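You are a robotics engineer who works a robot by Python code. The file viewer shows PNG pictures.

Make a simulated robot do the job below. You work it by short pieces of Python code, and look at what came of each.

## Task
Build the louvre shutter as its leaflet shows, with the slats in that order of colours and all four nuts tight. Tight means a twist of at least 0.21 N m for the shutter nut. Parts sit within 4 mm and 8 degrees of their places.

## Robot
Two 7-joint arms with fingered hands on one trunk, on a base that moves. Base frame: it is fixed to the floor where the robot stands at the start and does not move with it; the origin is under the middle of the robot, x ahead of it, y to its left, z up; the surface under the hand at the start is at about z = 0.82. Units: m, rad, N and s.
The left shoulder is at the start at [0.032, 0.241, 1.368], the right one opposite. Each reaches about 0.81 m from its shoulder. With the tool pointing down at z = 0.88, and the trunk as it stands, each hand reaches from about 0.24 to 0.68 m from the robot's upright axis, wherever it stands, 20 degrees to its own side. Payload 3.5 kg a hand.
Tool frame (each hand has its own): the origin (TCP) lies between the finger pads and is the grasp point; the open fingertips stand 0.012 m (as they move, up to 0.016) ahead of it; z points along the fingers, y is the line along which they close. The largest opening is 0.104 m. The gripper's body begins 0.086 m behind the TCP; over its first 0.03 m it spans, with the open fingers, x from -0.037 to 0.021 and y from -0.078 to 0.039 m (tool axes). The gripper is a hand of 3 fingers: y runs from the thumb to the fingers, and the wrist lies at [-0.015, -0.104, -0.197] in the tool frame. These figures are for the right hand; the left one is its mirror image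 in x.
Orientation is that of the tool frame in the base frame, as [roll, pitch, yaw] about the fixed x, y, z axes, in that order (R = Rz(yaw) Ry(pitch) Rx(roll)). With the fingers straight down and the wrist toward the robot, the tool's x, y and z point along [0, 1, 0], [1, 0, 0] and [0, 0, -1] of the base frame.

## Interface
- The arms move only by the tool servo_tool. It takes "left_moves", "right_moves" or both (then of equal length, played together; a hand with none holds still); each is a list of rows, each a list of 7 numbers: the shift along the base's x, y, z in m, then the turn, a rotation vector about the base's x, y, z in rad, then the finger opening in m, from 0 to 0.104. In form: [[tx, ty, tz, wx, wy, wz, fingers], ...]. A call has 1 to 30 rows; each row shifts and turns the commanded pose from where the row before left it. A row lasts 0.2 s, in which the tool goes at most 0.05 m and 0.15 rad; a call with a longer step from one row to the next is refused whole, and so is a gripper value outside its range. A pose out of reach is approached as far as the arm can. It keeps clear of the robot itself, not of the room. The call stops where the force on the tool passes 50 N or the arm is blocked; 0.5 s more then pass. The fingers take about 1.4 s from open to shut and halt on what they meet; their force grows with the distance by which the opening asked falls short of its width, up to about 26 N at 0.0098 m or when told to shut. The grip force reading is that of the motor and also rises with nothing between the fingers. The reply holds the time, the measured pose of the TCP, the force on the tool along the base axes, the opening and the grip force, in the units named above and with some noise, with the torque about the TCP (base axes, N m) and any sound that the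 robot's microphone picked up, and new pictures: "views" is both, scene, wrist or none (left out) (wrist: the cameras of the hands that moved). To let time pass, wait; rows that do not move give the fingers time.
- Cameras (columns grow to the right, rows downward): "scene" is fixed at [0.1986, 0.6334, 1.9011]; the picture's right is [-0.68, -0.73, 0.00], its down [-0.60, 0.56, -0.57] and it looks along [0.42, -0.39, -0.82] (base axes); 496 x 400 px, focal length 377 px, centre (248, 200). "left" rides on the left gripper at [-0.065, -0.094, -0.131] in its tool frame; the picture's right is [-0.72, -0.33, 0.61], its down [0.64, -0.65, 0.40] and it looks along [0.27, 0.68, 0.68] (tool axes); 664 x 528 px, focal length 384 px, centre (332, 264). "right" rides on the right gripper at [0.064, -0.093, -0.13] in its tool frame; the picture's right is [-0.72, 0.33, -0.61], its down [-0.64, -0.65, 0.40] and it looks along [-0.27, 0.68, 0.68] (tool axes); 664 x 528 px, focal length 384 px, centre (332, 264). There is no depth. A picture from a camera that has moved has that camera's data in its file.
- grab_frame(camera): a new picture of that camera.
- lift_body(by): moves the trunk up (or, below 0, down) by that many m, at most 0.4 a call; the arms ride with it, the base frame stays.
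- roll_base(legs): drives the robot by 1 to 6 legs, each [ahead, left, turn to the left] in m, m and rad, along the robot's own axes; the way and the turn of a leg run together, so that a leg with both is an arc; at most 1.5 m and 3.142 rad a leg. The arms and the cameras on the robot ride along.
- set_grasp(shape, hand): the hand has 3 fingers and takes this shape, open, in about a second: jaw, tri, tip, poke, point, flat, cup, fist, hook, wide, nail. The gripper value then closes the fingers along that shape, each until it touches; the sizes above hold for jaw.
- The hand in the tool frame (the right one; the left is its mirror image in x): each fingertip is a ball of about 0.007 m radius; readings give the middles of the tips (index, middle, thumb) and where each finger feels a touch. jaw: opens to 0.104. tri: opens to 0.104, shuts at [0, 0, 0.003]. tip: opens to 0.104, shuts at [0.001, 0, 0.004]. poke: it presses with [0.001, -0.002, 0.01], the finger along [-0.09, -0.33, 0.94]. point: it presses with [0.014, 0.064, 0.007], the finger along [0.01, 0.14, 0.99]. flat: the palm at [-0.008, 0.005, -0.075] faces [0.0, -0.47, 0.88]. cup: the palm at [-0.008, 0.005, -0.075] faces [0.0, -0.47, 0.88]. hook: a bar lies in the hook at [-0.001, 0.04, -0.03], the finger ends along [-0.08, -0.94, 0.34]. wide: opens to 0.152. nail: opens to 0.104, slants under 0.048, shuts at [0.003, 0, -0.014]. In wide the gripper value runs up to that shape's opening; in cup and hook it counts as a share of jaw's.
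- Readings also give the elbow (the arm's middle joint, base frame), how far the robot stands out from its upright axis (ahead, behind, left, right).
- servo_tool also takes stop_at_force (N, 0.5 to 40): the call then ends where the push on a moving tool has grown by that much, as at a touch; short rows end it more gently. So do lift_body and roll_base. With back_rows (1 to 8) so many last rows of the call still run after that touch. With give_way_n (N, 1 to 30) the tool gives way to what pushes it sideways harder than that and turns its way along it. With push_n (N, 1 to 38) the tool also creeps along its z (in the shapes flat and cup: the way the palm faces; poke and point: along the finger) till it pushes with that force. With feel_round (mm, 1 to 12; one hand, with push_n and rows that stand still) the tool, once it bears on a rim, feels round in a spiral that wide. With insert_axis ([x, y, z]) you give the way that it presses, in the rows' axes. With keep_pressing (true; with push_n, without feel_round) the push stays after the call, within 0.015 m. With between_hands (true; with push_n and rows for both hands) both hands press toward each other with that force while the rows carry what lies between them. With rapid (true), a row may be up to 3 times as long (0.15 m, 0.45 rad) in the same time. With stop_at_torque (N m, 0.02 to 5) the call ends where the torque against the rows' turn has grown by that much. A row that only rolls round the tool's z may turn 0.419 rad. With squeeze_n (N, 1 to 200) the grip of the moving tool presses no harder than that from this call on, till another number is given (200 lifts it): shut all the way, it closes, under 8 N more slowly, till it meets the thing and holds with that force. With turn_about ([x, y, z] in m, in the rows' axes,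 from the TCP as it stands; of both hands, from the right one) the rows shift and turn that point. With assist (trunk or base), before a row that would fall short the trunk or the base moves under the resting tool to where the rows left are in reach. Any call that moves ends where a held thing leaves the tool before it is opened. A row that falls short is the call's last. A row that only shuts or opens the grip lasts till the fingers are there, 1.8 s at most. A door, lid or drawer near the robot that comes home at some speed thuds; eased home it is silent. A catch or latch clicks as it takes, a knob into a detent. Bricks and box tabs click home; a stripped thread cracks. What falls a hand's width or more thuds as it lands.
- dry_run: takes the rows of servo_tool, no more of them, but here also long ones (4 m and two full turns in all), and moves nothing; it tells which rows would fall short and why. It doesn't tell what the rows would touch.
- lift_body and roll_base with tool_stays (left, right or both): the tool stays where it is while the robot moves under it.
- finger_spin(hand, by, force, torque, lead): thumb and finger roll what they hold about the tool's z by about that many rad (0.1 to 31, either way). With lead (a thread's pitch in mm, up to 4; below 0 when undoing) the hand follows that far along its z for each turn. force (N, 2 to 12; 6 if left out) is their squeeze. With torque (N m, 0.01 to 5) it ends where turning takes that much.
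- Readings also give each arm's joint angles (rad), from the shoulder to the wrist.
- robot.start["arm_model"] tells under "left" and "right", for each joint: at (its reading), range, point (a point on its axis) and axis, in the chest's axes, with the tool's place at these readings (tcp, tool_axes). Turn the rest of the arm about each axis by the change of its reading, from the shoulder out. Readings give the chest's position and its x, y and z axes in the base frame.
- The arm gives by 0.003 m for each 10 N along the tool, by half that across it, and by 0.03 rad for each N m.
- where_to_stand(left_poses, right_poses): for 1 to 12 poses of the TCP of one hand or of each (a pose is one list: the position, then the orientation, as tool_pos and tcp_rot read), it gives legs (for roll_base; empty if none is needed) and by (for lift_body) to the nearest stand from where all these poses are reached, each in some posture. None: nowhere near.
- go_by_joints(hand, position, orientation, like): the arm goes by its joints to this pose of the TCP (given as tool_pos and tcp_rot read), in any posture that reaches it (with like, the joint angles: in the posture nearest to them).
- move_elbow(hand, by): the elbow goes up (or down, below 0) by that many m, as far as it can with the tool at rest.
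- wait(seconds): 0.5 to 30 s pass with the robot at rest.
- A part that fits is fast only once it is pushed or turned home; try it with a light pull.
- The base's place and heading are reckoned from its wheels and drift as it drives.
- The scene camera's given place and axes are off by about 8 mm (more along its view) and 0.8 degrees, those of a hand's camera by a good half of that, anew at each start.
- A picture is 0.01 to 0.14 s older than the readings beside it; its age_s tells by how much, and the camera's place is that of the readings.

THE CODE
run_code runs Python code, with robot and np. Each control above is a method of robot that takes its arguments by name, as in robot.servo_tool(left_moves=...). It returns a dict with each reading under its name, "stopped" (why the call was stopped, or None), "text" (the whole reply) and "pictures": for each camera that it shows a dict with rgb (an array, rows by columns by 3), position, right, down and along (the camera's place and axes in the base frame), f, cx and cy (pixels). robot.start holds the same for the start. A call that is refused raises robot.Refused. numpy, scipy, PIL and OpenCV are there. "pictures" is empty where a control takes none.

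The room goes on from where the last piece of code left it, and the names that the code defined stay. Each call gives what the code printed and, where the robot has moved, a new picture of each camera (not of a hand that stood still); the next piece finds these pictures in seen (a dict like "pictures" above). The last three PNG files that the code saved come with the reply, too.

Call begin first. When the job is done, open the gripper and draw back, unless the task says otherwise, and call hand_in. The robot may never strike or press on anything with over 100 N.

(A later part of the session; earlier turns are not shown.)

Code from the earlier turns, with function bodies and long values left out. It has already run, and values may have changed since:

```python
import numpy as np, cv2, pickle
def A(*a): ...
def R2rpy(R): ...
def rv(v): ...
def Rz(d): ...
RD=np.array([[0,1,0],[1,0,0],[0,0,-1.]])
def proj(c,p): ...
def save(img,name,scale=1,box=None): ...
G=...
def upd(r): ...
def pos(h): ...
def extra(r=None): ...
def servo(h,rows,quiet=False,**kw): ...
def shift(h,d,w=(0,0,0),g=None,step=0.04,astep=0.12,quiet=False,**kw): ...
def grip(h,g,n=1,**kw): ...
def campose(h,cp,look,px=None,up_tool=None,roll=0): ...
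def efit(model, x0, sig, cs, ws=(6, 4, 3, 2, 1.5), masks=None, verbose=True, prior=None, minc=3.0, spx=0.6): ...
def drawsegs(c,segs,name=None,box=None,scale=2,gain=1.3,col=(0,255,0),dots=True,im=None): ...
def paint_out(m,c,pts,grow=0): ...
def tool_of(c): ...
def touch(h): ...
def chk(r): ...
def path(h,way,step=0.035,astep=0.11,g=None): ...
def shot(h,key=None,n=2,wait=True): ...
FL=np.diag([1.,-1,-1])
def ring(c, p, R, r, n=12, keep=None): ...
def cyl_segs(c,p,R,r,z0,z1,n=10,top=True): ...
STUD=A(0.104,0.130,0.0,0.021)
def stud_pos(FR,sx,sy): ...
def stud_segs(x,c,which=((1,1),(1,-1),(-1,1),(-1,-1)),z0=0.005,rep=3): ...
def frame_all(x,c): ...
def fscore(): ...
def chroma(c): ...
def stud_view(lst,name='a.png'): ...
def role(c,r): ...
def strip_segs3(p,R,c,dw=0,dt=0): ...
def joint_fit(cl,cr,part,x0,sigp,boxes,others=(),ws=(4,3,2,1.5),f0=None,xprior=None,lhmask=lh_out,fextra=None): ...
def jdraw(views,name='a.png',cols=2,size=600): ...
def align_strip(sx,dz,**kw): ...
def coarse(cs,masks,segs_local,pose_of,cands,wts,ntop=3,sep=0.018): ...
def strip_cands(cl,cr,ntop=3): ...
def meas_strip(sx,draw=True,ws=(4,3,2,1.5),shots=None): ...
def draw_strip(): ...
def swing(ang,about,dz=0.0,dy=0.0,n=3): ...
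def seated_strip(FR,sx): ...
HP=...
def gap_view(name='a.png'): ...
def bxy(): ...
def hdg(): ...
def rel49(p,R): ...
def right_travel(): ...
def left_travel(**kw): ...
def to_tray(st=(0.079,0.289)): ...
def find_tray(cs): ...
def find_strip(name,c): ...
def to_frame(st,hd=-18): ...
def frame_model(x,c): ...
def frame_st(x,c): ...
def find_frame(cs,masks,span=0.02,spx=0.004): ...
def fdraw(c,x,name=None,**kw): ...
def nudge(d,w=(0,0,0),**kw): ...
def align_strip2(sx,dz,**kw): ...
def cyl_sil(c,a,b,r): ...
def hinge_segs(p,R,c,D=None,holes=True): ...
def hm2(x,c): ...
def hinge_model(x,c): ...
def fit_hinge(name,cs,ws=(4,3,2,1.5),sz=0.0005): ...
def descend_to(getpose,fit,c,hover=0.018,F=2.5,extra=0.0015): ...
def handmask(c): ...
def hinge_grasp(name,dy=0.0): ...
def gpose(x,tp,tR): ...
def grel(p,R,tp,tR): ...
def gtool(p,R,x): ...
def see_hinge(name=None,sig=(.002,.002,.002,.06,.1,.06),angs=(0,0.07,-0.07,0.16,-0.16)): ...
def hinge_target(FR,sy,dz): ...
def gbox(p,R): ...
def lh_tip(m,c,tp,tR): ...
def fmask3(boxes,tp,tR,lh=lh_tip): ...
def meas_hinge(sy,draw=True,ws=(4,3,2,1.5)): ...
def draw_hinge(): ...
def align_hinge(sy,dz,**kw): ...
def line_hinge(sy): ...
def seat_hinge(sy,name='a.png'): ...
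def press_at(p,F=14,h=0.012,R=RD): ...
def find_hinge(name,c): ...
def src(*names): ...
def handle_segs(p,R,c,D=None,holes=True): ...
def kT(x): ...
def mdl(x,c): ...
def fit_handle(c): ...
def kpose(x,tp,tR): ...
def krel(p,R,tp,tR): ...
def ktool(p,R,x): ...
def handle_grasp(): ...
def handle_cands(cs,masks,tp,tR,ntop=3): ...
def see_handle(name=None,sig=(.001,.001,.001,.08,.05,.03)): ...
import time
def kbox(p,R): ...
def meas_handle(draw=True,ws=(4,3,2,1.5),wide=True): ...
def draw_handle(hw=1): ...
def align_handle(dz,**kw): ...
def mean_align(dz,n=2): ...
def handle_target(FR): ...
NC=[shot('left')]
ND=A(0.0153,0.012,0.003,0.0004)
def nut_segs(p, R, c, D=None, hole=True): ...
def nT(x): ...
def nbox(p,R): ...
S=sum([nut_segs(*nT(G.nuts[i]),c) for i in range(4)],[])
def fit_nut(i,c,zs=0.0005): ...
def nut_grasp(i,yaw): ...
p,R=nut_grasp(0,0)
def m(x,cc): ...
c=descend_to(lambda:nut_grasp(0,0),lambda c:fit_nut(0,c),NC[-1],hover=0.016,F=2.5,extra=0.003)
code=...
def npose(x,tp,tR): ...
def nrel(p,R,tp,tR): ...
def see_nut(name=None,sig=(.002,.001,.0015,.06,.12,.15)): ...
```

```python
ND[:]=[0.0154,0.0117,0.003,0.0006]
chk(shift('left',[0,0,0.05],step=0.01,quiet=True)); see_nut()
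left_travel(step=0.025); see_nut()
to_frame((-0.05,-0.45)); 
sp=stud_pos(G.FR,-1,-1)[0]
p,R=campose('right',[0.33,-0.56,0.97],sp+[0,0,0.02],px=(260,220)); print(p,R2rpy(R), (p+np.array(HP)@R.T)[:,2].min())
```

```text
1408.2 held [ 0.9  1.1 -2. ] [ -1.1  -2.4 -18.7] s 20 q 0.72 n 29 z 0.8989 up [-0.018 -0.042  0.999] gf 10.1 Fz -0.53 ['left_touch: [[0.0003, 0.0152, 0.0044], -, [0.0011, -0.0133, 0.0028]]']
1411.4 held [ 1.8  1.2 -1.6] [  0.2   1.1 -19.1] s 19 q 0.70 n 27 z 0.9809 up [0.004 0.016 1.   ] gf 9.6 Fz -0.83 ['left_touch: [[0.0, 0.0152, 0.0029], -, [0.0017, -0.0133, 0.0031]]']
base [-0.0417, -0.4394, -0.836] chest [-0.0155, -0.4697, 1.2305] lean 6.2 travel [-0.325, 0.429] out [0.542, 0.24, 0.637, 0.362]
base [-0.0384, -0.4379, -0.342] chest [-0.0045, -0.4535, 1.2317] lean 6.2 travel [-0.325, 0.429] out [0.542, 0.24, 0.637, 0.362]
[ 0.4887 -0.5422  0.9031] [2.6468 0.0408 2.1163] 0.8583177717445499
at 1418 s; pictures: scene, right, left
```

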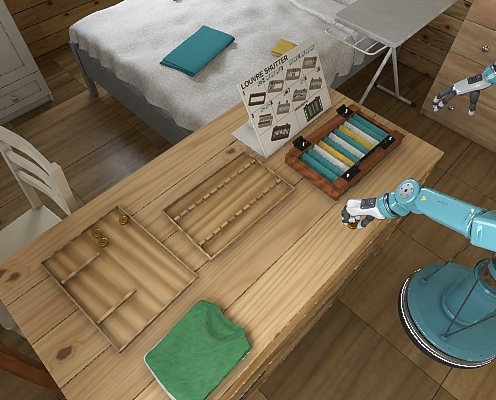

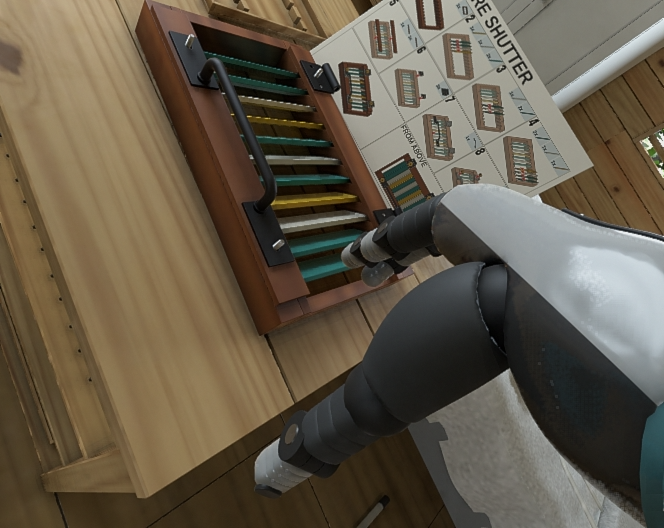

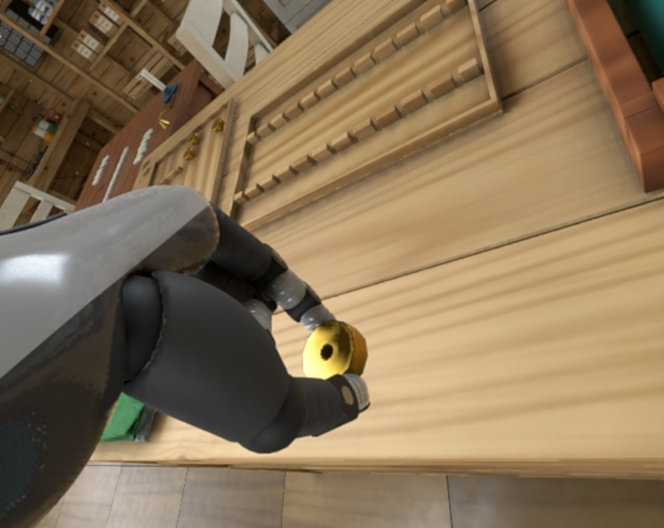

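```python
code='''
def find_frame2(cs,masks,sx=0.012,sy=0.016):
    cs=[role(c,r) for c in cs for r in ('frame','stud')]; res=[]
    for dx in np.arange(-sx,sx+1e-6,0.006):
        for dy in np.arange(-sy,sy+1e-6,0.0053):
            x=efit(frame_model,G.FR+A(dx,dy,0,0),[.004,.004,.012,.0003],cs,ws=(6,3.5,2),masks=masks,verbose=False); res.append((fscore(),x))
    res.sort(key=lambda r:-r[0][0]); x=efit(frame_model,res[0][1],[.004,.004,.012,.0003],cs,ws=(2,1.5),masks=masks,verbose=False)
    print(' frame',x,'score %d q %.2f n %d'%fscore(),'shift',np.round((x-G.FR)*1000,1),'others',[(int(s[0]),np.round((y-x)[:2]*1000).tolist()) for s,y in res[1:5]]); x[3]=0.8665; return x
def lh_nut(m,c,tp,tR):
    if c['hand']=='right':
        for pts in ([(0,-0.019,0.003),(0,-0.036,-0.012),(0,-0.042,-0.05),(0,-0.04,-0.09)],[(0,0.019,0.004),(0,0.032,-0.01),(0,0.04,-0.04),(0,0.03,-0.08)],[(0.008,0,-0.058),(0.012,0.015,-0.04),(0.012,0.03,-0.06)]):
            for a,b in zip(pts[:-1],pts[1:]):
                wa,wb=tp+tR@A(a),tp+tR@A(b); cv2.line(m,tuple(np.int32(proj(c,wa))),tuple(np.int32(proj(c,wb))),0,int(2*384*0.0095/((wa-c['position'])@c['along'])))
        paint_out(m,c,[tp+tR@A(a,b,z) for a in(-.03,.04) for b,z in ((-.06,-.05),(.05,-.05),(.04,-.12),(-.1,-.2))])
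    return m
'''
open('/workdir/runs/start0/lib48.py','a').write(code); exec(code)
p,R=campose('right',[0.30,-0.57,0.98],sp+[0,0,0.02],px=(260,220)); W=p+np.array(HP)@R.T; print(p,W.min(0),W.max(0))
path('right',[(p+[-0.03,0,0.06],R),(p,R)],step=0.03)
path('left',[(A(0.50,-0.25,0.98),Rz(10)@RD),(A(sp[0],sp[1],0.975),RD),(A(sp[0],sp[1],0.94),RD)],step=0.025,astep=0.08)
see_nut()
cl,cr=shot('left'),shot('right'); tp,tR=tool_of(cl)
t0=time.time(); G.FR=find_frame2([cl,cr],fmask3([nbox(*npose(G.xn,tp,tR))]+G.covers(),tp,tR,lh_nut)); print(time.time()-t0)
save(np.hstack([np.array(fdraw(c,G.FR,box=(0,0,664,528),scale=1.2)) for c in (cl,cr)]),'a.png')
```

```text
[ 0.459  -0.5548  0.9133] [ 0.2482 -0.6916  0.8684] [ 0.5355 -0.4962  1.0969]
1425.4 held [ 1.1  1.7 -1.5] [  0.3   2.  -19.3] s 21 q 0.85 n 27 z 0.9401 up [0.008 0.039 0.999] gf 10.1 Fz -0.74 ['left_touch: [[0.0001, 0.014, 0.0039], -, [0.0008, -0.0127, 0.0032]]']
 frame [ 0.6588 -0.3102  0.0008  0.8664] score 406 q 0.78 n 544 shift [ 1.5  6.5  2.1 -0.1] others [(366, [-0.0, 0.0]), (348, [-1.0, -0.0]), (348, [-1.0, -0.0]), (337, [-4.0, -0.0])]
4.724981307983398
at 1426 s; pictures: scene, right, left, a.png
```

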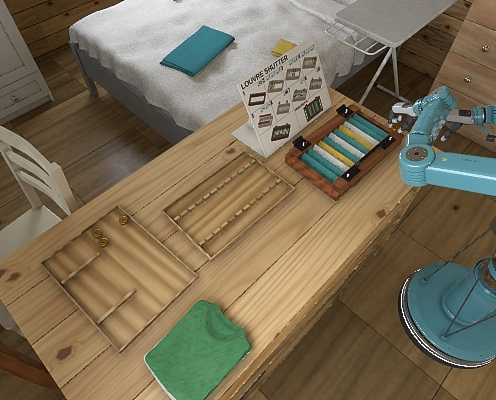

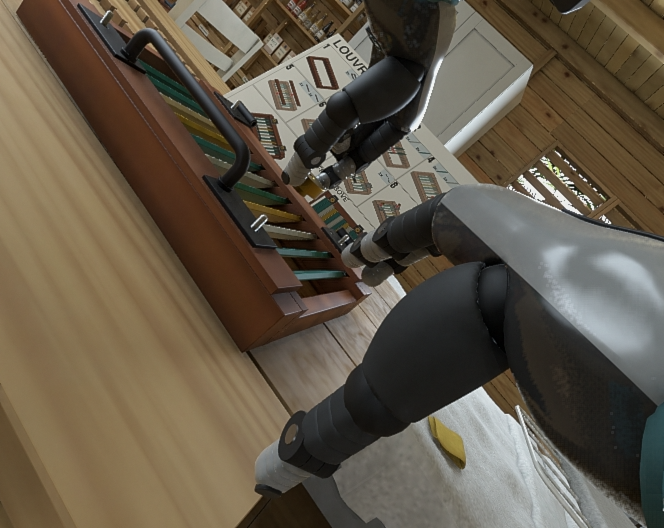

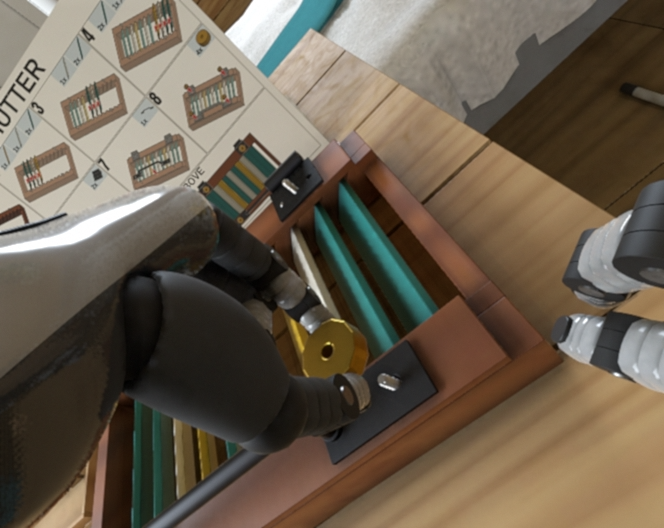

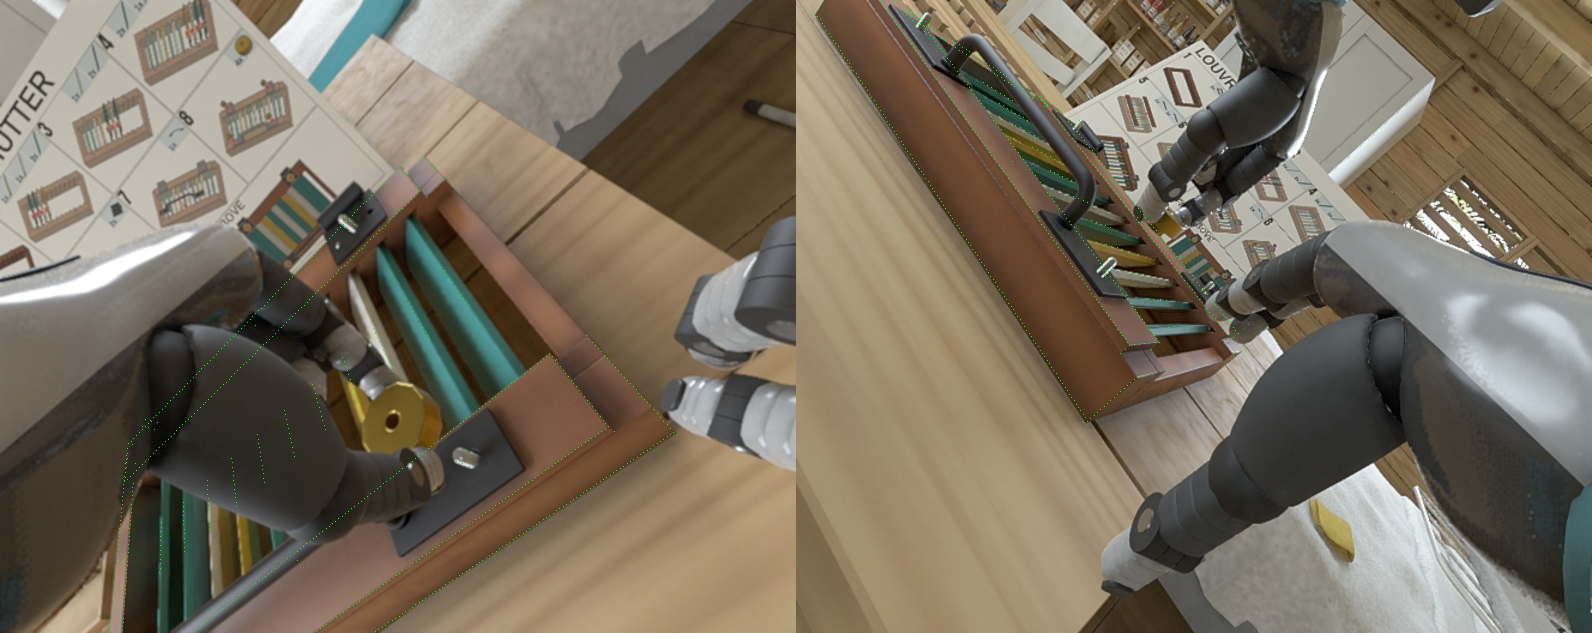

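```python
code='''
def meas_nut(draw=True,ws=(4,3,2,1.5)):
    sx,sy=G.cur; cl,cr=shot('left'),shot('right'); G.cl,G.cr=cl,cr; tp,tR=tool_of(cl); best=None
    part=lambda xp,tp,tR,c: nut_segs(*npose(xp,tp,tR),c,hole=c['hand']=='left')*3; boxes=lambda xp,tp,tR:[nbox(*npose(xp,tp,tR))]+G.covers()
    for d in (A(0,0,0,0,0,0),A(0,0,0,0,0.1,0),A(0,0,0,0,-0.1,0)):
        joint_fit(cl,cr,part,G.xn+d,[.001,.0007,.001,.03,.08,.1],boxes,ws=ws,lhmask=lh_nut,xprior=np.r_[G.xn0[:4],(G.xn+d)[4:]])
        if best is None or G.J['score']>best['score']+3: best=G.J
        if float(best['qs'][2].split('/')[1])>0.75 and float(best['qs'][5].split('/')[1])>0.7: break
    G.J=J=best; X=J['X']; G.xn=X[12:18]; p,R=npose(G.xn,tp,tR); ps,Rf=stud_pos(X[:6],sx,sy)
    J['d']=Rf.T@(p-R[:,2]*ND[1]-ps)-[0,0,STUD[3]]; J['e']=np.cross([0,0,1],R[:,2]); J['p'],J['Rp'],J['ps']=p,R,ps
    print(' hole-stud',np.round(J['d']*1000,1),'tilt',np.round(np.degrees(J['e'][:2]),1),'| held',np.round(G.xn[:3]*1000,1),np.round(np.degrees(G.xn[3:]),1),' '.join(J['qs']),'fr',X[:4],'cam',np.round(X[6:9]*1000,1),'F',G.r['left_mean force'],G.r['left_finger_force'])
    if draw: draw_nut()
    return J
def draw_nut(): jdraw([('left',G.J['p']-[0,0,0.01],70),('right',G.J['p']-[0,0,0.01],40)])
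def align_nut(dz,tilt=1.0,**kw):
    J=G.J; w=-J['e']*tilt; w[2]=0; b=J['p']-J['Rp'][:,2]*ND[1]; tgt=J['ps']+[0,0,STUD[3]+dz]
    return nudge(tgt+rv(w)@(J['tp']-b)-J['tp'],w,**kw)
'''
open('/workdir/runs/start0/lib49.py','w').write(code); exec(code)
G.cur=(-1,-1); G.xn0=A(0.001,0.001,-0.0018,0,0,0)
J=meas_nut(draw=False); chk(align_nut(0.012,tilt=0)); J=meas_nut()
```

```text
hole-stud [ 0.8 -3.2 34.6] tilt [-2.2  1.1] | held [ 0.8  1.4 -2. ] [  1.    1.9 -18. ] 287/0.89 0/0.00 84/0.79 261/0.87 0/0.00 3/1.00 fr [ 0.6583 -0.3109 -0.0043  0.8678] cam [-4.2 -2.   0. ] F [0.15, -0.18, -0.62] 10.2
 hole-stud [-1.  -1.3 12.1] tilt [ 3.3 -0.6] | held [ 0.3  0.8 -2.4] [ -0.8  -3.6 -18. ] 272/0.88 0/0.00 75/0.84 244/0.82 0/0.00 12/1.00 fr [ 0.658  -0.3104 -0.0023  0.8675] cam [-3.9 -2.4 -0.2] F [0.17, -0.07, -0.52] 10.0
at 1429 s; pictures: scene, left, a.png
```

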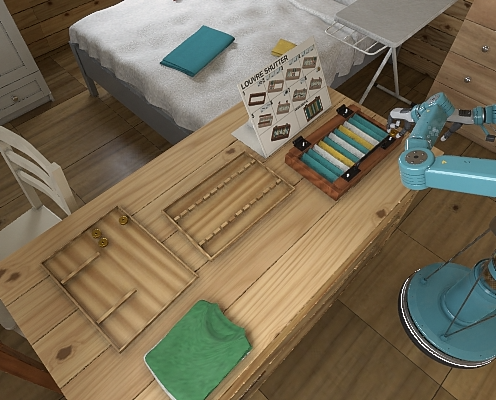

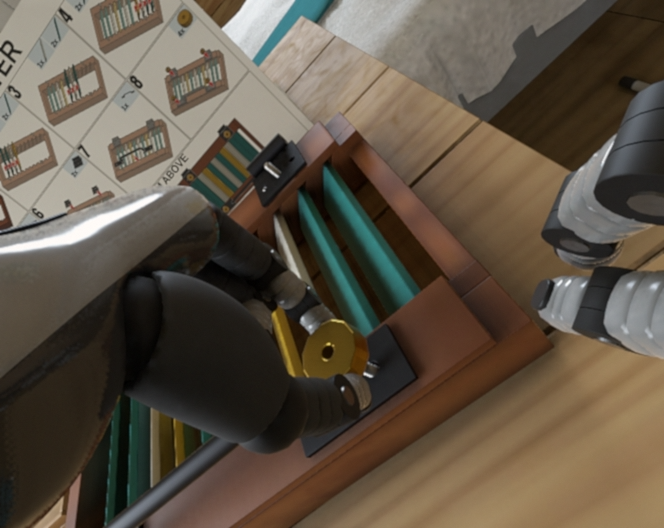

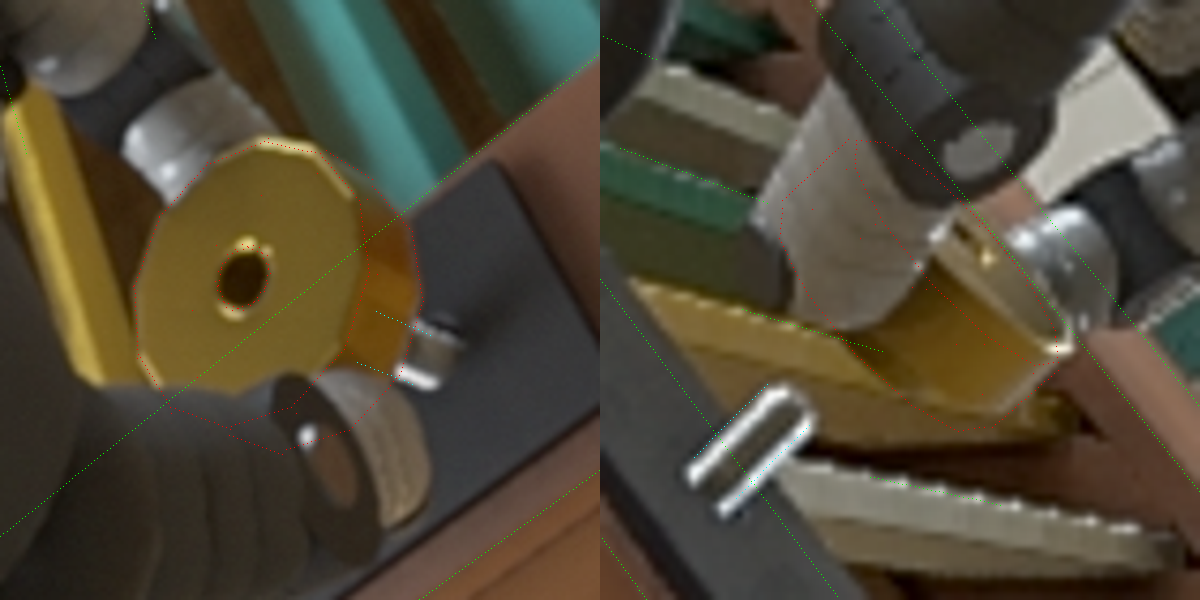

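```python
code='''
def joint_fit2(cl,cr,part,x0,sigp,boxes,ws=(4,3,2,1.5),xprior=None,lhmask=lh_nut):
    tp,tR=tool_of(cl); f0=np.r_[G.FR,0,0]
    def corr(x,S,c):
        S=np.array(S)
        if c['hand']=='left' or len(S)==0: return S
        return (S-tp)@rv(x[9:12]).T+tp+x[6:9]
    def model(x,c):
        if c['role']=='part': return corr(x,part(x[12:],tp,tR,c),c)
        if c['role']=='stud':
            q,R=stud_pos(x[:6],*G.cur); return corr(x,cyl_segs(c,q,R,0.003,0.012,STUD[3]-0.001,top=False)*8,c)
        return corr(x,frame_st(x[:6],c),c)
    def masks(x,c):
        m=lhmask(handmask(c),c,tp,tR); B=boxes(x[12:],tp,tR)
        if c['role']=='frame':
            for b in B: paint_out(m,c,b,3)
        if c['role']=='stud': paint_out(m,c,B[0],1)
        return m
    cs=[role(c,r) for c in (cl,cr) for r in ('frame','stud','part')]
    X0=np.r_[f0,G.camoff,0,0,0,x0]; sig=np.r_[[.002,.002,.005,.0008,.002,.002],[.002,.002,.002,.004,.004,.004],sigp]
    X=efit(model,X0,sig,cs,ws=ws,masks=masks,verbose=False,prior=np.r_[f0,G.camoff,0,0,0,x0 if xprior is None else xprior])
    ms,rr,sd=G.lastfit; k=0; qs=[]
    for m in ms:
        nn=0 if m is None else len(m[0]); qs.append('%d/%.2f'%(nn,np.mean(np.abs(rr[k:k+nn])<0.7) if nn else 0)); k+=nn
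    G.J=dict(X=X,model=model,cs=cs,tp=tp,tR=tR,qs=qs,score=np.sum(np.exp(-0.5*(rr/0.6)**2)),q=np.mean(np.abs(rr)<0.7)); return X
def meas_nut(draw=True,ws=(4,3,2,1.5),st=0.02,sp=0.0005):
    sx,sy=G.cur; cl,cr=shot('left'),shot('right'); G.cl,G.cr=cl,cr; tp,tR=tool_of(cl)
    part=lambda xp,tp,tR,c: nut_segs(*npose(xp,tp,tR),c,hole=c['hand']=='left')*3; boxes=lambda xp,tp,tR:[nbox(*npose(xp,tp,tR))]+G.covers()
    x0=np.r_[G.xn0[:5],G.xn[5]]; joint_fit2(cl,cr,part,x0,[.001,sp,sp*1.4,st*0.7,st,.1],boxes,ws=ws)
    J=G.J; X=J['X']; G.xn=X[12:18]; p,R=npose(G.xn,tp,tR); ps,Rf=stud_pos(X[:6],sx,sy); G.camoff=0.5*(G.camoff+X[6:9])
    J['d']=Rf.T@(p-R[:,2]*ND[1]-ps)-[0,0,STUD[3]]; J['e']=np.cross([0,0,1],R[:,2]); J['p'],J['Rp'],J['ps']=p,R,ps
    print(' hole-stud',np.round(J['d']*1000,1),'tilt',np.round(np.degrees(J['e'][:2]),1),'| held',np.round(G.xn[:3]*1000,1),np.round(np.degrees(G.xn[3:]),1),' '.join(J['qs']),'fr',X[:4],'cam',np.round(X[6:9]*1000,1),'F',G.r['left_mean force'],G.r['left_finger_force'])
    if draw: draw_nut()
    return J
'''
open('/workdir/runs/start0/lib49.py','a').write(code); exec(code)
G.camoff=A(-0.003,-0.002,0); G.FR[:2]=[0.658,-0.3105]
G.xn0=A(0.0008,0.001,-0.002,0,0,0)
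J=meas_nut(draw=False); J=meas_nut(draw=False); chk(align_nut(0.004,tilt=0)); J=meas_nut(draw=False); J=meas_nut()
```

```text
hole-stud [-0.8 -1.  11.2] tilt [ 1.5 -0.5] | held [ 0.9  1.  -1.7] [ -0.8  -1.7 -14.5] 273/0.85 0/0.00 81/0.56 248/0.87 32/0.50 6/1.00 fr [ 0.658  -0.3104 -0.0024  0.8676] cam [-5.1 -2.7  0.3] F [0.17, -0.11, -0.57] 10.0
 hole-stud [-0.8 -1.  11.1] tilt [ 0.6 -0.1] | held [ 1.1  1.1 -1.6] [ -0.4  -0.8 -14.5] 271/0.86 0/0.00 81/0.52 241/0.88 32/0.50 6/1.00 fr [ 0.6579 -0.3103 -0.002   0.8676] cam [-5.2 -2.8  0.2] F [0.21, 0.23, -0.65] 10.3
 hole-stud [-1.9 -3.3  4.1] tilt [0.8 0.3] | held [ 0.4  0.5 -1.7] [  0.1  -1.  -17.5] 260/0.86 0/0.00 78/0.62 243/0.88 32/0.50 15/0.40 fr [ 0.6584 -0.3103 -0.0014  0.8674] cam [-5.9 -2.7  0.8] F [-0.27, -0.14, -0.92] 9.5
 hole-stud [-1.8 -3.2  4.1] tilt [0.6 0.2] | held [ 0.4  0.6 -1.6] [  0.   -0.8 -18.1] 261/0.85 0/0.00 81/0.70 243/0.87 32/0.50 15/0.40 fr [ 0.6583 -0.3103 -0.0011  0.8673] cam [-6.  -2.7  0.9] F [-0.01, -0.06, -0.39] 10.0
at 1431 s; pictures: scene, left, a.png
```

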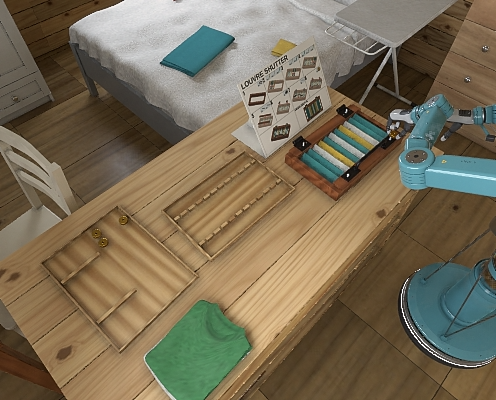

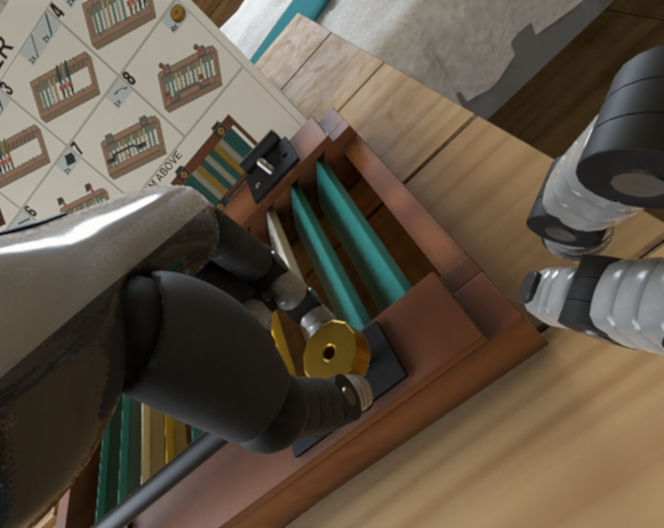

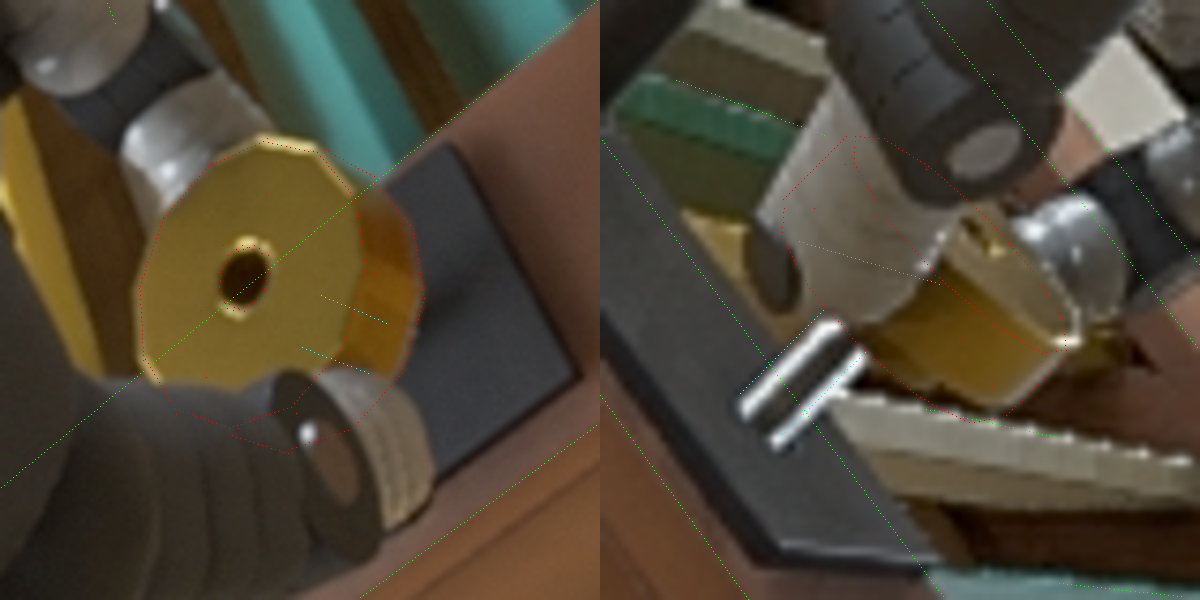

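```python
for k in range(6):
    J=G.J
    if np.abs(J['d'][:2]).max()<0.0005: break
    p0=J['tp'].copy(); print('want',np.round((J['ps']+[0,0,STUD[3]+0.004]-(J['p']-J['Rp'][:,2]*ND[1]))*1000,1))
    chk(align_nut(0.004,tilt=0)); J=meas_nut(draw=False); print('moved',np.round((J['tp']-p0)*1000,1),pos('left'),G.r['left_joint angles'])
draw_nut()
```

```text
want [ 1.6  3.2 -0.1]
 hole-stud [0.3 1.6 3.4] tilt [ 1.  -0.4] | held [ 1.3  0.9 -1.8] [ -0.6  -1.2 -18.5] 260/0.89 0/0.00 84/0.61 242/0.88 32/0.50 9/1.00 fr [ 0.6571 -0.311  -0.0034  0.8682] cam [-4.1 -2.3 -0.1] F [-0.35, -0.24, -0.44] 10.3
moved [0.2 3.4 0. ] [ 0.5523 -0.4402  0.9084] [1.155, 0.637, -1.26, 1.719, 0.531, -1.468, 1.37]
want [-0.6 -1.6  0.6]
 hole-stud [0.5 1.7 3.3] tilt [ 1.1 -0.7] | held [ 1.5  0.9 -1.7] [ -0.9  -1.3 -19.7] 262/0.85 0/0.00 84/0.61 243/0.88 32/0.50 15/0.80 fr [ 0.6571 -0.3109 -0.0038  0.8683] cam [-4.1 -2.4 -0.2] F [0.22, 0.03, -0.56] 8.9
moved [ 0.  -0.   0.1] [ 0.5523 -0.4402  0.9084] [1.155, 0.637, -1.26, 1.719, 0.531, -1.468, 1.37]
want [-0.7 -1.8  0.7]
 hole-stud [-0.4  0.7  4.3] tilt [ 0.9 -0.2] | held [ 1.5  1.1 -1.8] [ -0.3  -1.1 -18.6] 261/0.85 0/0.00 75/0.60 241/0.88 32/0.50 15/0.80 fr [ 0.6576 -0.3107 -0.0026  0.8683] cam [-4.6 -2.6 -0.5] F [0.08, -0.03, -1.11] 10.3
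moved [-0.3 -0.7  1.1] [ 0.5516 -0.4418  0.9101] [1.157, 0.635, -1.26, 1.723, 0.531, -1.473, 1.372]
want [ 0.2 -0.8 -0.3]
 hole-stud [-0.7  0.2  4.2] tilt [ 1.  -0.4] | held [ 0.9  0.9 -1.5] [ -0.6  -1.3 -16.7] 258/0.87 0/0.00 78/0.58 245/0.87 32/0.50 9/1.00 fr [ 0.6577 -0.3106 -0.0023  0.8682] cam [-4.9 -2.6 -0.1] F [-0.08, -0.22, -0.99] 10.1
moved [-0.1  0.1 -0.1] [ 0.5515 -0.4418  0.91  ] [1.157, 0.635, -1.26, 1.723, 0.531, -1.473, 1.372]
want [ 0.5 -0.3 -0.3]
 hole-stud [-0.3 -1.7  5. ] tilt [ 1.4 -0.2] | held [ 0.5  0.8 -2. ] [ -0.4  -1.6 -14.9] 263/0.87 0/0.00 78/0.65 244/0.87 32/0.50 6/0.50 fr [ 0.6589 -0.3115 -0.0028  0.8673] cam [-6.  -1.8  0.8] F [0.06, 0.0, -0.81] 10.0
moved [ 1.8 -2.4 -0.6] [ 0.5537 -0.4439  0.9088] [1.157, 0.632, -1.26, 1.717, 0.531, -1.471, 1.37]
want [ 0.   1.6 -1. ]
 hole-stud [-0.7  0.5  3.4] tilt [ 1.  -0.4] | held [ 1.2  0.8 -2.1] [ -0.6  -1.2 -17.3] 254/0.87 0/0.00 81/0.59 246/0.88 32/0.50 9/0.33 fr [ 0.6581 -0.3109 -0.0027  0.8673] cam [-5.3 -2.4  0.7] F [-0.22, -0.26, -0.62] 10.0
moved [-1.3  2.2 -1.6] [ 0.552  -0.4419  0.9072] [1.154, 0.634, -1.26, 1.721, 0.529, -1.47, 1.372]
at 1437 s; pictures: scene, a.png
```

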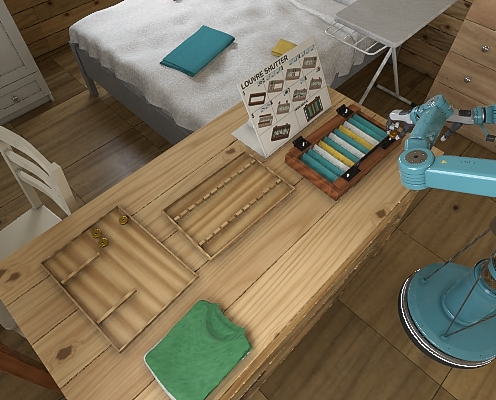

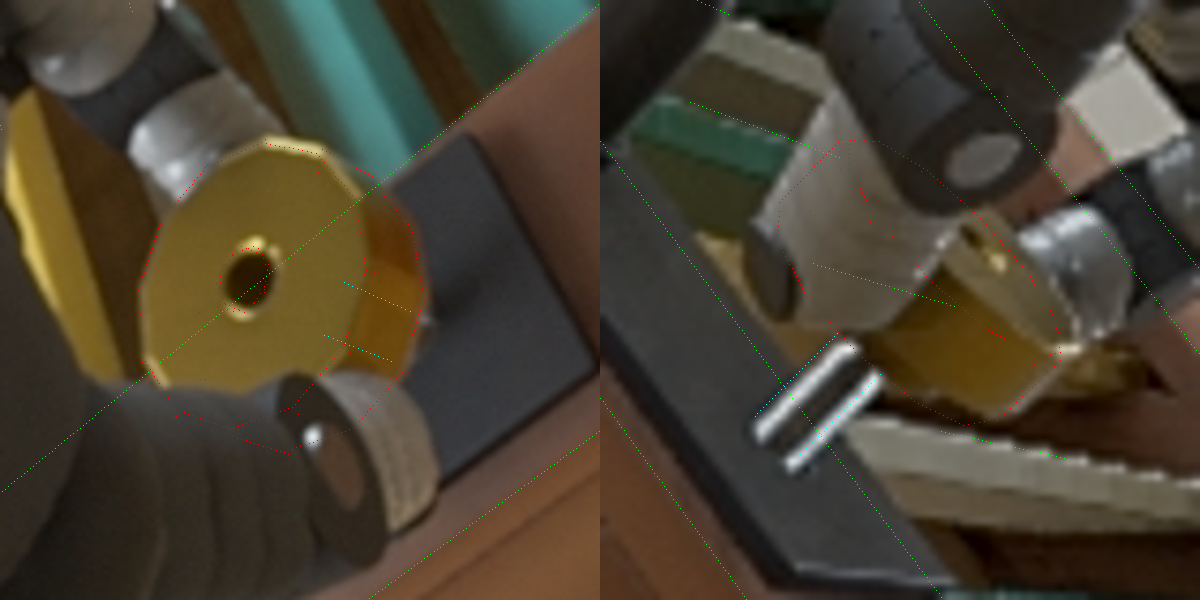

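```python
r=shift('left',[0.0004,0,-0.009],step=0.001,stop_at_force=2.0); J=meas_nut(st=0.06,sp=0.001)
```

```text
L t 1438.7 p [0.5541, -0.4422, 0.9042] rpy [-179.9    0.2   90.2] F [0.5, 0.3, 0.8] M [-0.01, -0.01, -0.02] w 0.0225 gf 10.0 STOP:stopped in row 7 (left hand): the force on the tool changed by as much as was asked; the commanded pose now lies on the row's line, as far along as the tool got
   | left_touch: [[-0.0002, 0.0146, 0.0044], -, [0.0009, -0.0138, 0.0027]]
   | left joints allow a turn about the tool's z of: [2.269, -1.745]
   | stopped in row 7 (left hand): the force on the tool changed by as much as was asked; the commanded pose now lies on the row's line, as far along as the tool got
 hole-stud [-0.  -0.6 -0.4] tilt [1.1 1.5] | held [ 0.7  0.8 -1.9] [  1.4  -1.3 -17.2] 264/0.86 0/0.00 81/0.85 244/0.89 24/0.33 6/1.00 fr [ 0.6583 -0.311  -0.0027  0.8677] cam [-5.7 -2.2  0.6] F [1.1, 0.18, 0.39] 9.8
at 1439 s; pictures: scene, left, a.png
```

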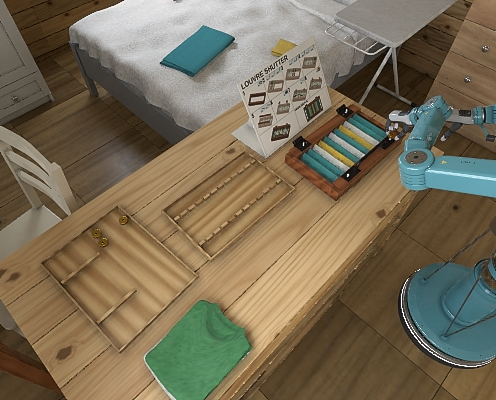

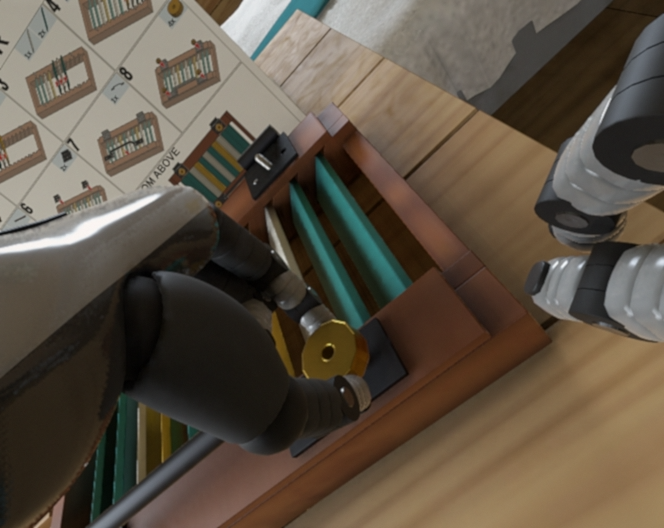

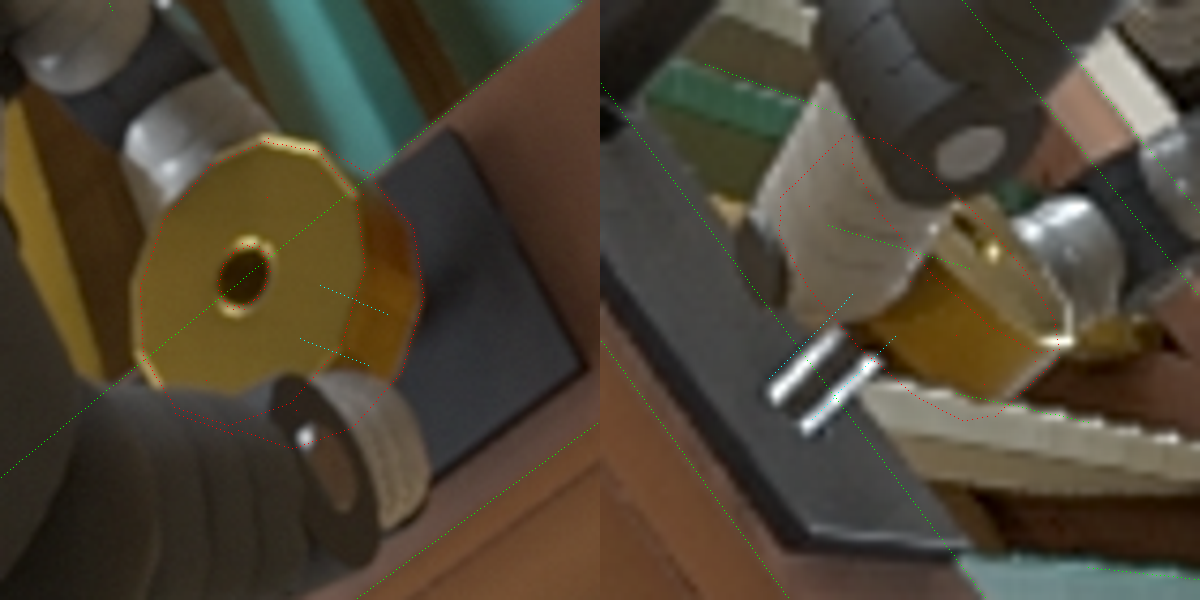

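```python
r=servo('left',[[0,0,0,0,0,0,0.0]]*8,push_n=3,give_way_n=1); extra(); J=meas_nut(st=0.06,sp=0.001)
```

```text
L t 1441.0 p [0.5531, -0.4427, 0.8982] rpy [-179.8    0.2   90.2] F [0.1, 1.4, -0.3] M [0.01, -0.03, 0.02] w 0.0225 gf 10.3 
   | left_mean force: [1.0, 0.71, 0.2]
   | left_touch: [[0.0001, 0.0142, 0.0025], -, [0.0012, -0.0131, 0.0028]]
   | right_mean force: [0.09, -0.05, -0.05]
   | left joints allow a turn about the tool's z of: [2.269, -1.745]
   | left_mean force: [1.0, 0.71, 0.2]
   | left_touch: [[0.0001, 0.0142, 0.0025], -, [0.0012, -0.0131, 0.0028]]
   | right_mean force: [0.09, -0.05, -0.05]
   | left joints allow a turn about the tool's z of: [2.269, -1.745]
 hole-stud [-0.1  0.1 -4.7] tilt [7.2 1.6] | held [ 0.2  0.6 -2.8] [  1.4  -7.4 -15.6] 255/0.82 0/0.00 63/0.86 243/0.88 0/0.00 15/0.60 fr [ 0.6578 -0.3111 -0.0029  0.8673] cam [-5.3 -2.3  0.9] F [0.51, 0.7, -0.56] 10.2
at 1442 s; pictures: scene, left, a.png
```

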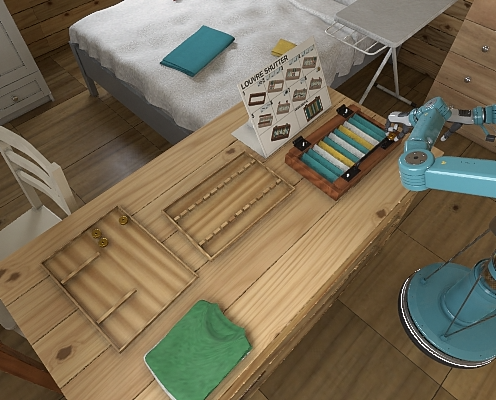

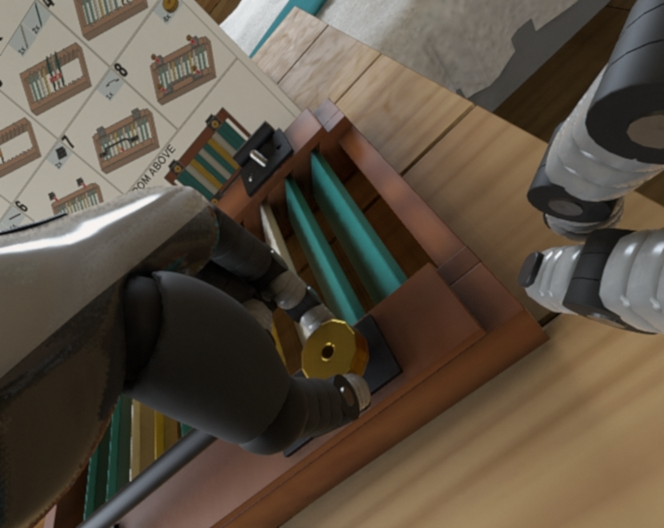

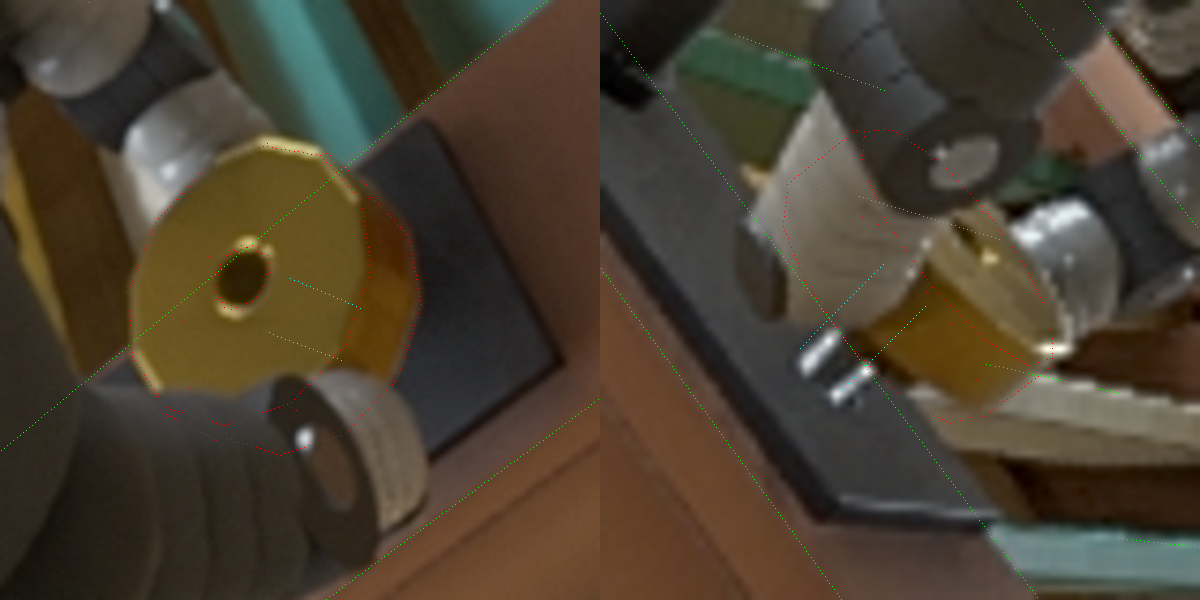

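```python
shift('left',[0.0003,0.0008,0.0003],step=0.0004); J=meas_nut(draw=False,st=0.08,sp=0.001)
r=servo('left',[[0,0,0,0,0,0,0.0]]*8,push_n=3,give_way_n=1); J=meas_nut(st=0.08,sp=0.001)
```

```text
L t 1442.5 p [0.5536, -0.4415, 0.8974] rpy [-179.9    0.2   90.2] F [0.6, 0.3, 0.0] M [0.01, -0.01, -0.02] w 0.0225 gf 10.9 
   | left_touch: [[0.0006, 0.0146, 0.0045], -, [0.0018, -0.0131, 0.0029]]
   | left joints allow a turn about the tool's z of: [2.269, -1.745]
 hole-stud [-0.4  0.4 -6. ] tilt [2.8 5.1] | held [ 0.6  1.  -2.1] [  4.9  -3.  -12.6] 250/0.82 0/0.00 84/0.79 244/0.86 0/0.00 15/1.00 fr [ 0.6583 -0.3111 -0.0046  0.8672] cam [-5.6 -2.4  1.1] F [0.51, 0.02, -0.21] 10.2
L t 1444.8 p [0.5541, -0.4409, 0.8938] rpy [-179.9    0.3   90.2] F [0.4, 0.2, 2.3] M [0.0, -0.04, -0.01] w 0.0228 gf 9.5 
   | left_mean force: [0.73, 0.38, 1.38]
   | left_touch: [[0.0, 0.0144, 0.0039], -, [0.001, -0.0129, 0.0023]]
   | right_mean force: [0.06, -0.06, 0.03]
   | left joints allow a turn about the tool's z of: [2.269, -1.745]
 hole-stud [ 0.8  0.2 -9.4] tilt [-0.3  3. ] | held [ 0.9  1.5 -2.1] [  3.   -0.  -16.4] 247/0.80 0/0.00 78/0.88 241/0.86 0/0.00 15/0.80 fr [ 0.6577 -0.3105 -0.002   0.867 ] cam [-5.3 -2.7  1.2] F [0.66, 0.91, 2.48] 9.9
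at 1445 s; pictures: scene, left, a.png
```

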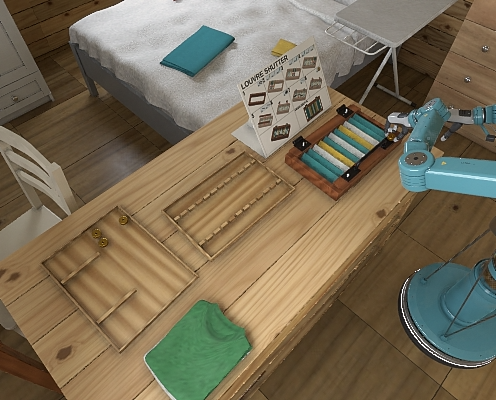

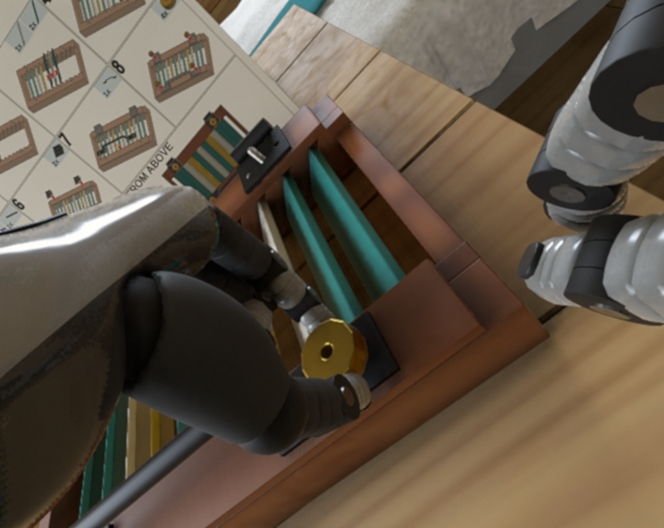

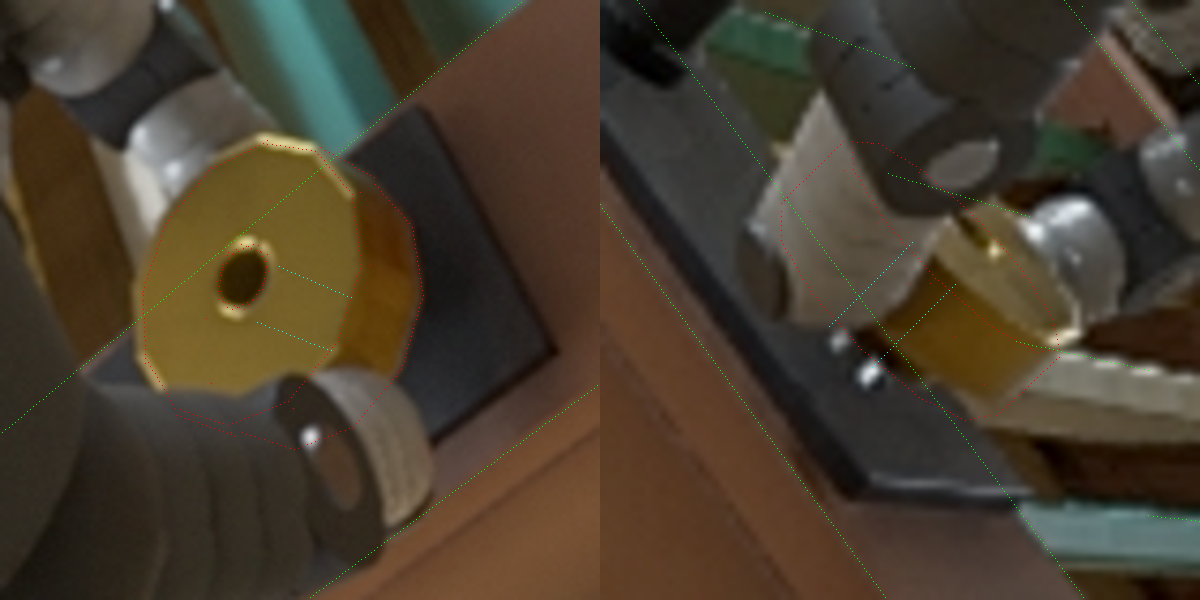

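```python
r=servo('left',[[0,0,0,0,0,0,0.0]]*5,push_n=3,give_way_n=1)
r=robot.finger_spin(hand='left',by=3.14,force=6,torque=0.12,lead=1.0); upd(r); print(r['text'])
```

```text
L t 1446.5 p [0.5541, -0.4409, 0.8938] rpy [-179.9    0.3   90.2] F [0.7, 0.2, 2.7] M [0.02, -0.05, 0.0] w 0.0228 gf 9.7 
   | left_mean force: [0.48, 0.55, 2.42]
   | left_touch: [[0.0003, 0.0152, 0.0043], -, [0.001, -0.0131, 0.0026]]
   | right_mean force: [-0.15, -0.08, 0.01]
   | left joints allow a turn about the tool's z of: [2.269, -1.745]
t: 1461.2
left_tool_pos: [0.5535, -0.4413, 0.8936]
left_tcp_rot: [-3.138, 0.003, 1.574]
left_force: [0.0, 0.0, -0.5]
left_moment: [-0.01, 0.0, 0.01]
left_gripper_width: 0.0325
left_finger_force: 0.0
left_shape: tip
left_fingertips: [[-0.0003, 0.0231, 0.0043], [0.0086, -0.0038, -0.0515], [0.0013, -0.0227, 0.0023]]
left_joint angles: [1.127, 0.628, -1.265, 1.695, 0.504, -1.438, 1.375]
left_elbow: [0.3584, -0.1615, 1.0978]
right_tool_pos: [0.4597, -0.5559, 0.9147]
right_tcp_rot: [2.648, 0.04, 2.103]
right_force: [-0.2, -0.4, 0.9]
right_moment: [-0.03, 0.03, 0.0]
right_gripper_width: 0.1033
right_finger_force: 0.0
right_shape: jaw
right_fingertips: [[0.0058, 0.0581, 0.0032], [-0.0099, 0.0595, 0.0045], [0.0, -0.0595, 0.0014]]
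right_joint angles: [1.124, 0.463, -1.508, 1.745, 0.192, -0.541, 0.93]
right_elbow: [0.1242, -0.8707, 1.0815]
trunk travel left (down, up): [-0.324, 0.43]
robot x, y, heading: [-0.0384, -0.4379, -0.34]
stands out: [0.611, 0.24, 0.467, 0.409]
chest position: [-0.0059, -0.4517, 1.2306]
chest axes: [[0.938, -0.3291, -0.1089], [0.3311, 0.9436, 0.0], [0.1027, -0.036, 0.9941]]
fingers rolled: 3.142
strokes: 7
at 1461 s; pictures: scene, left
```

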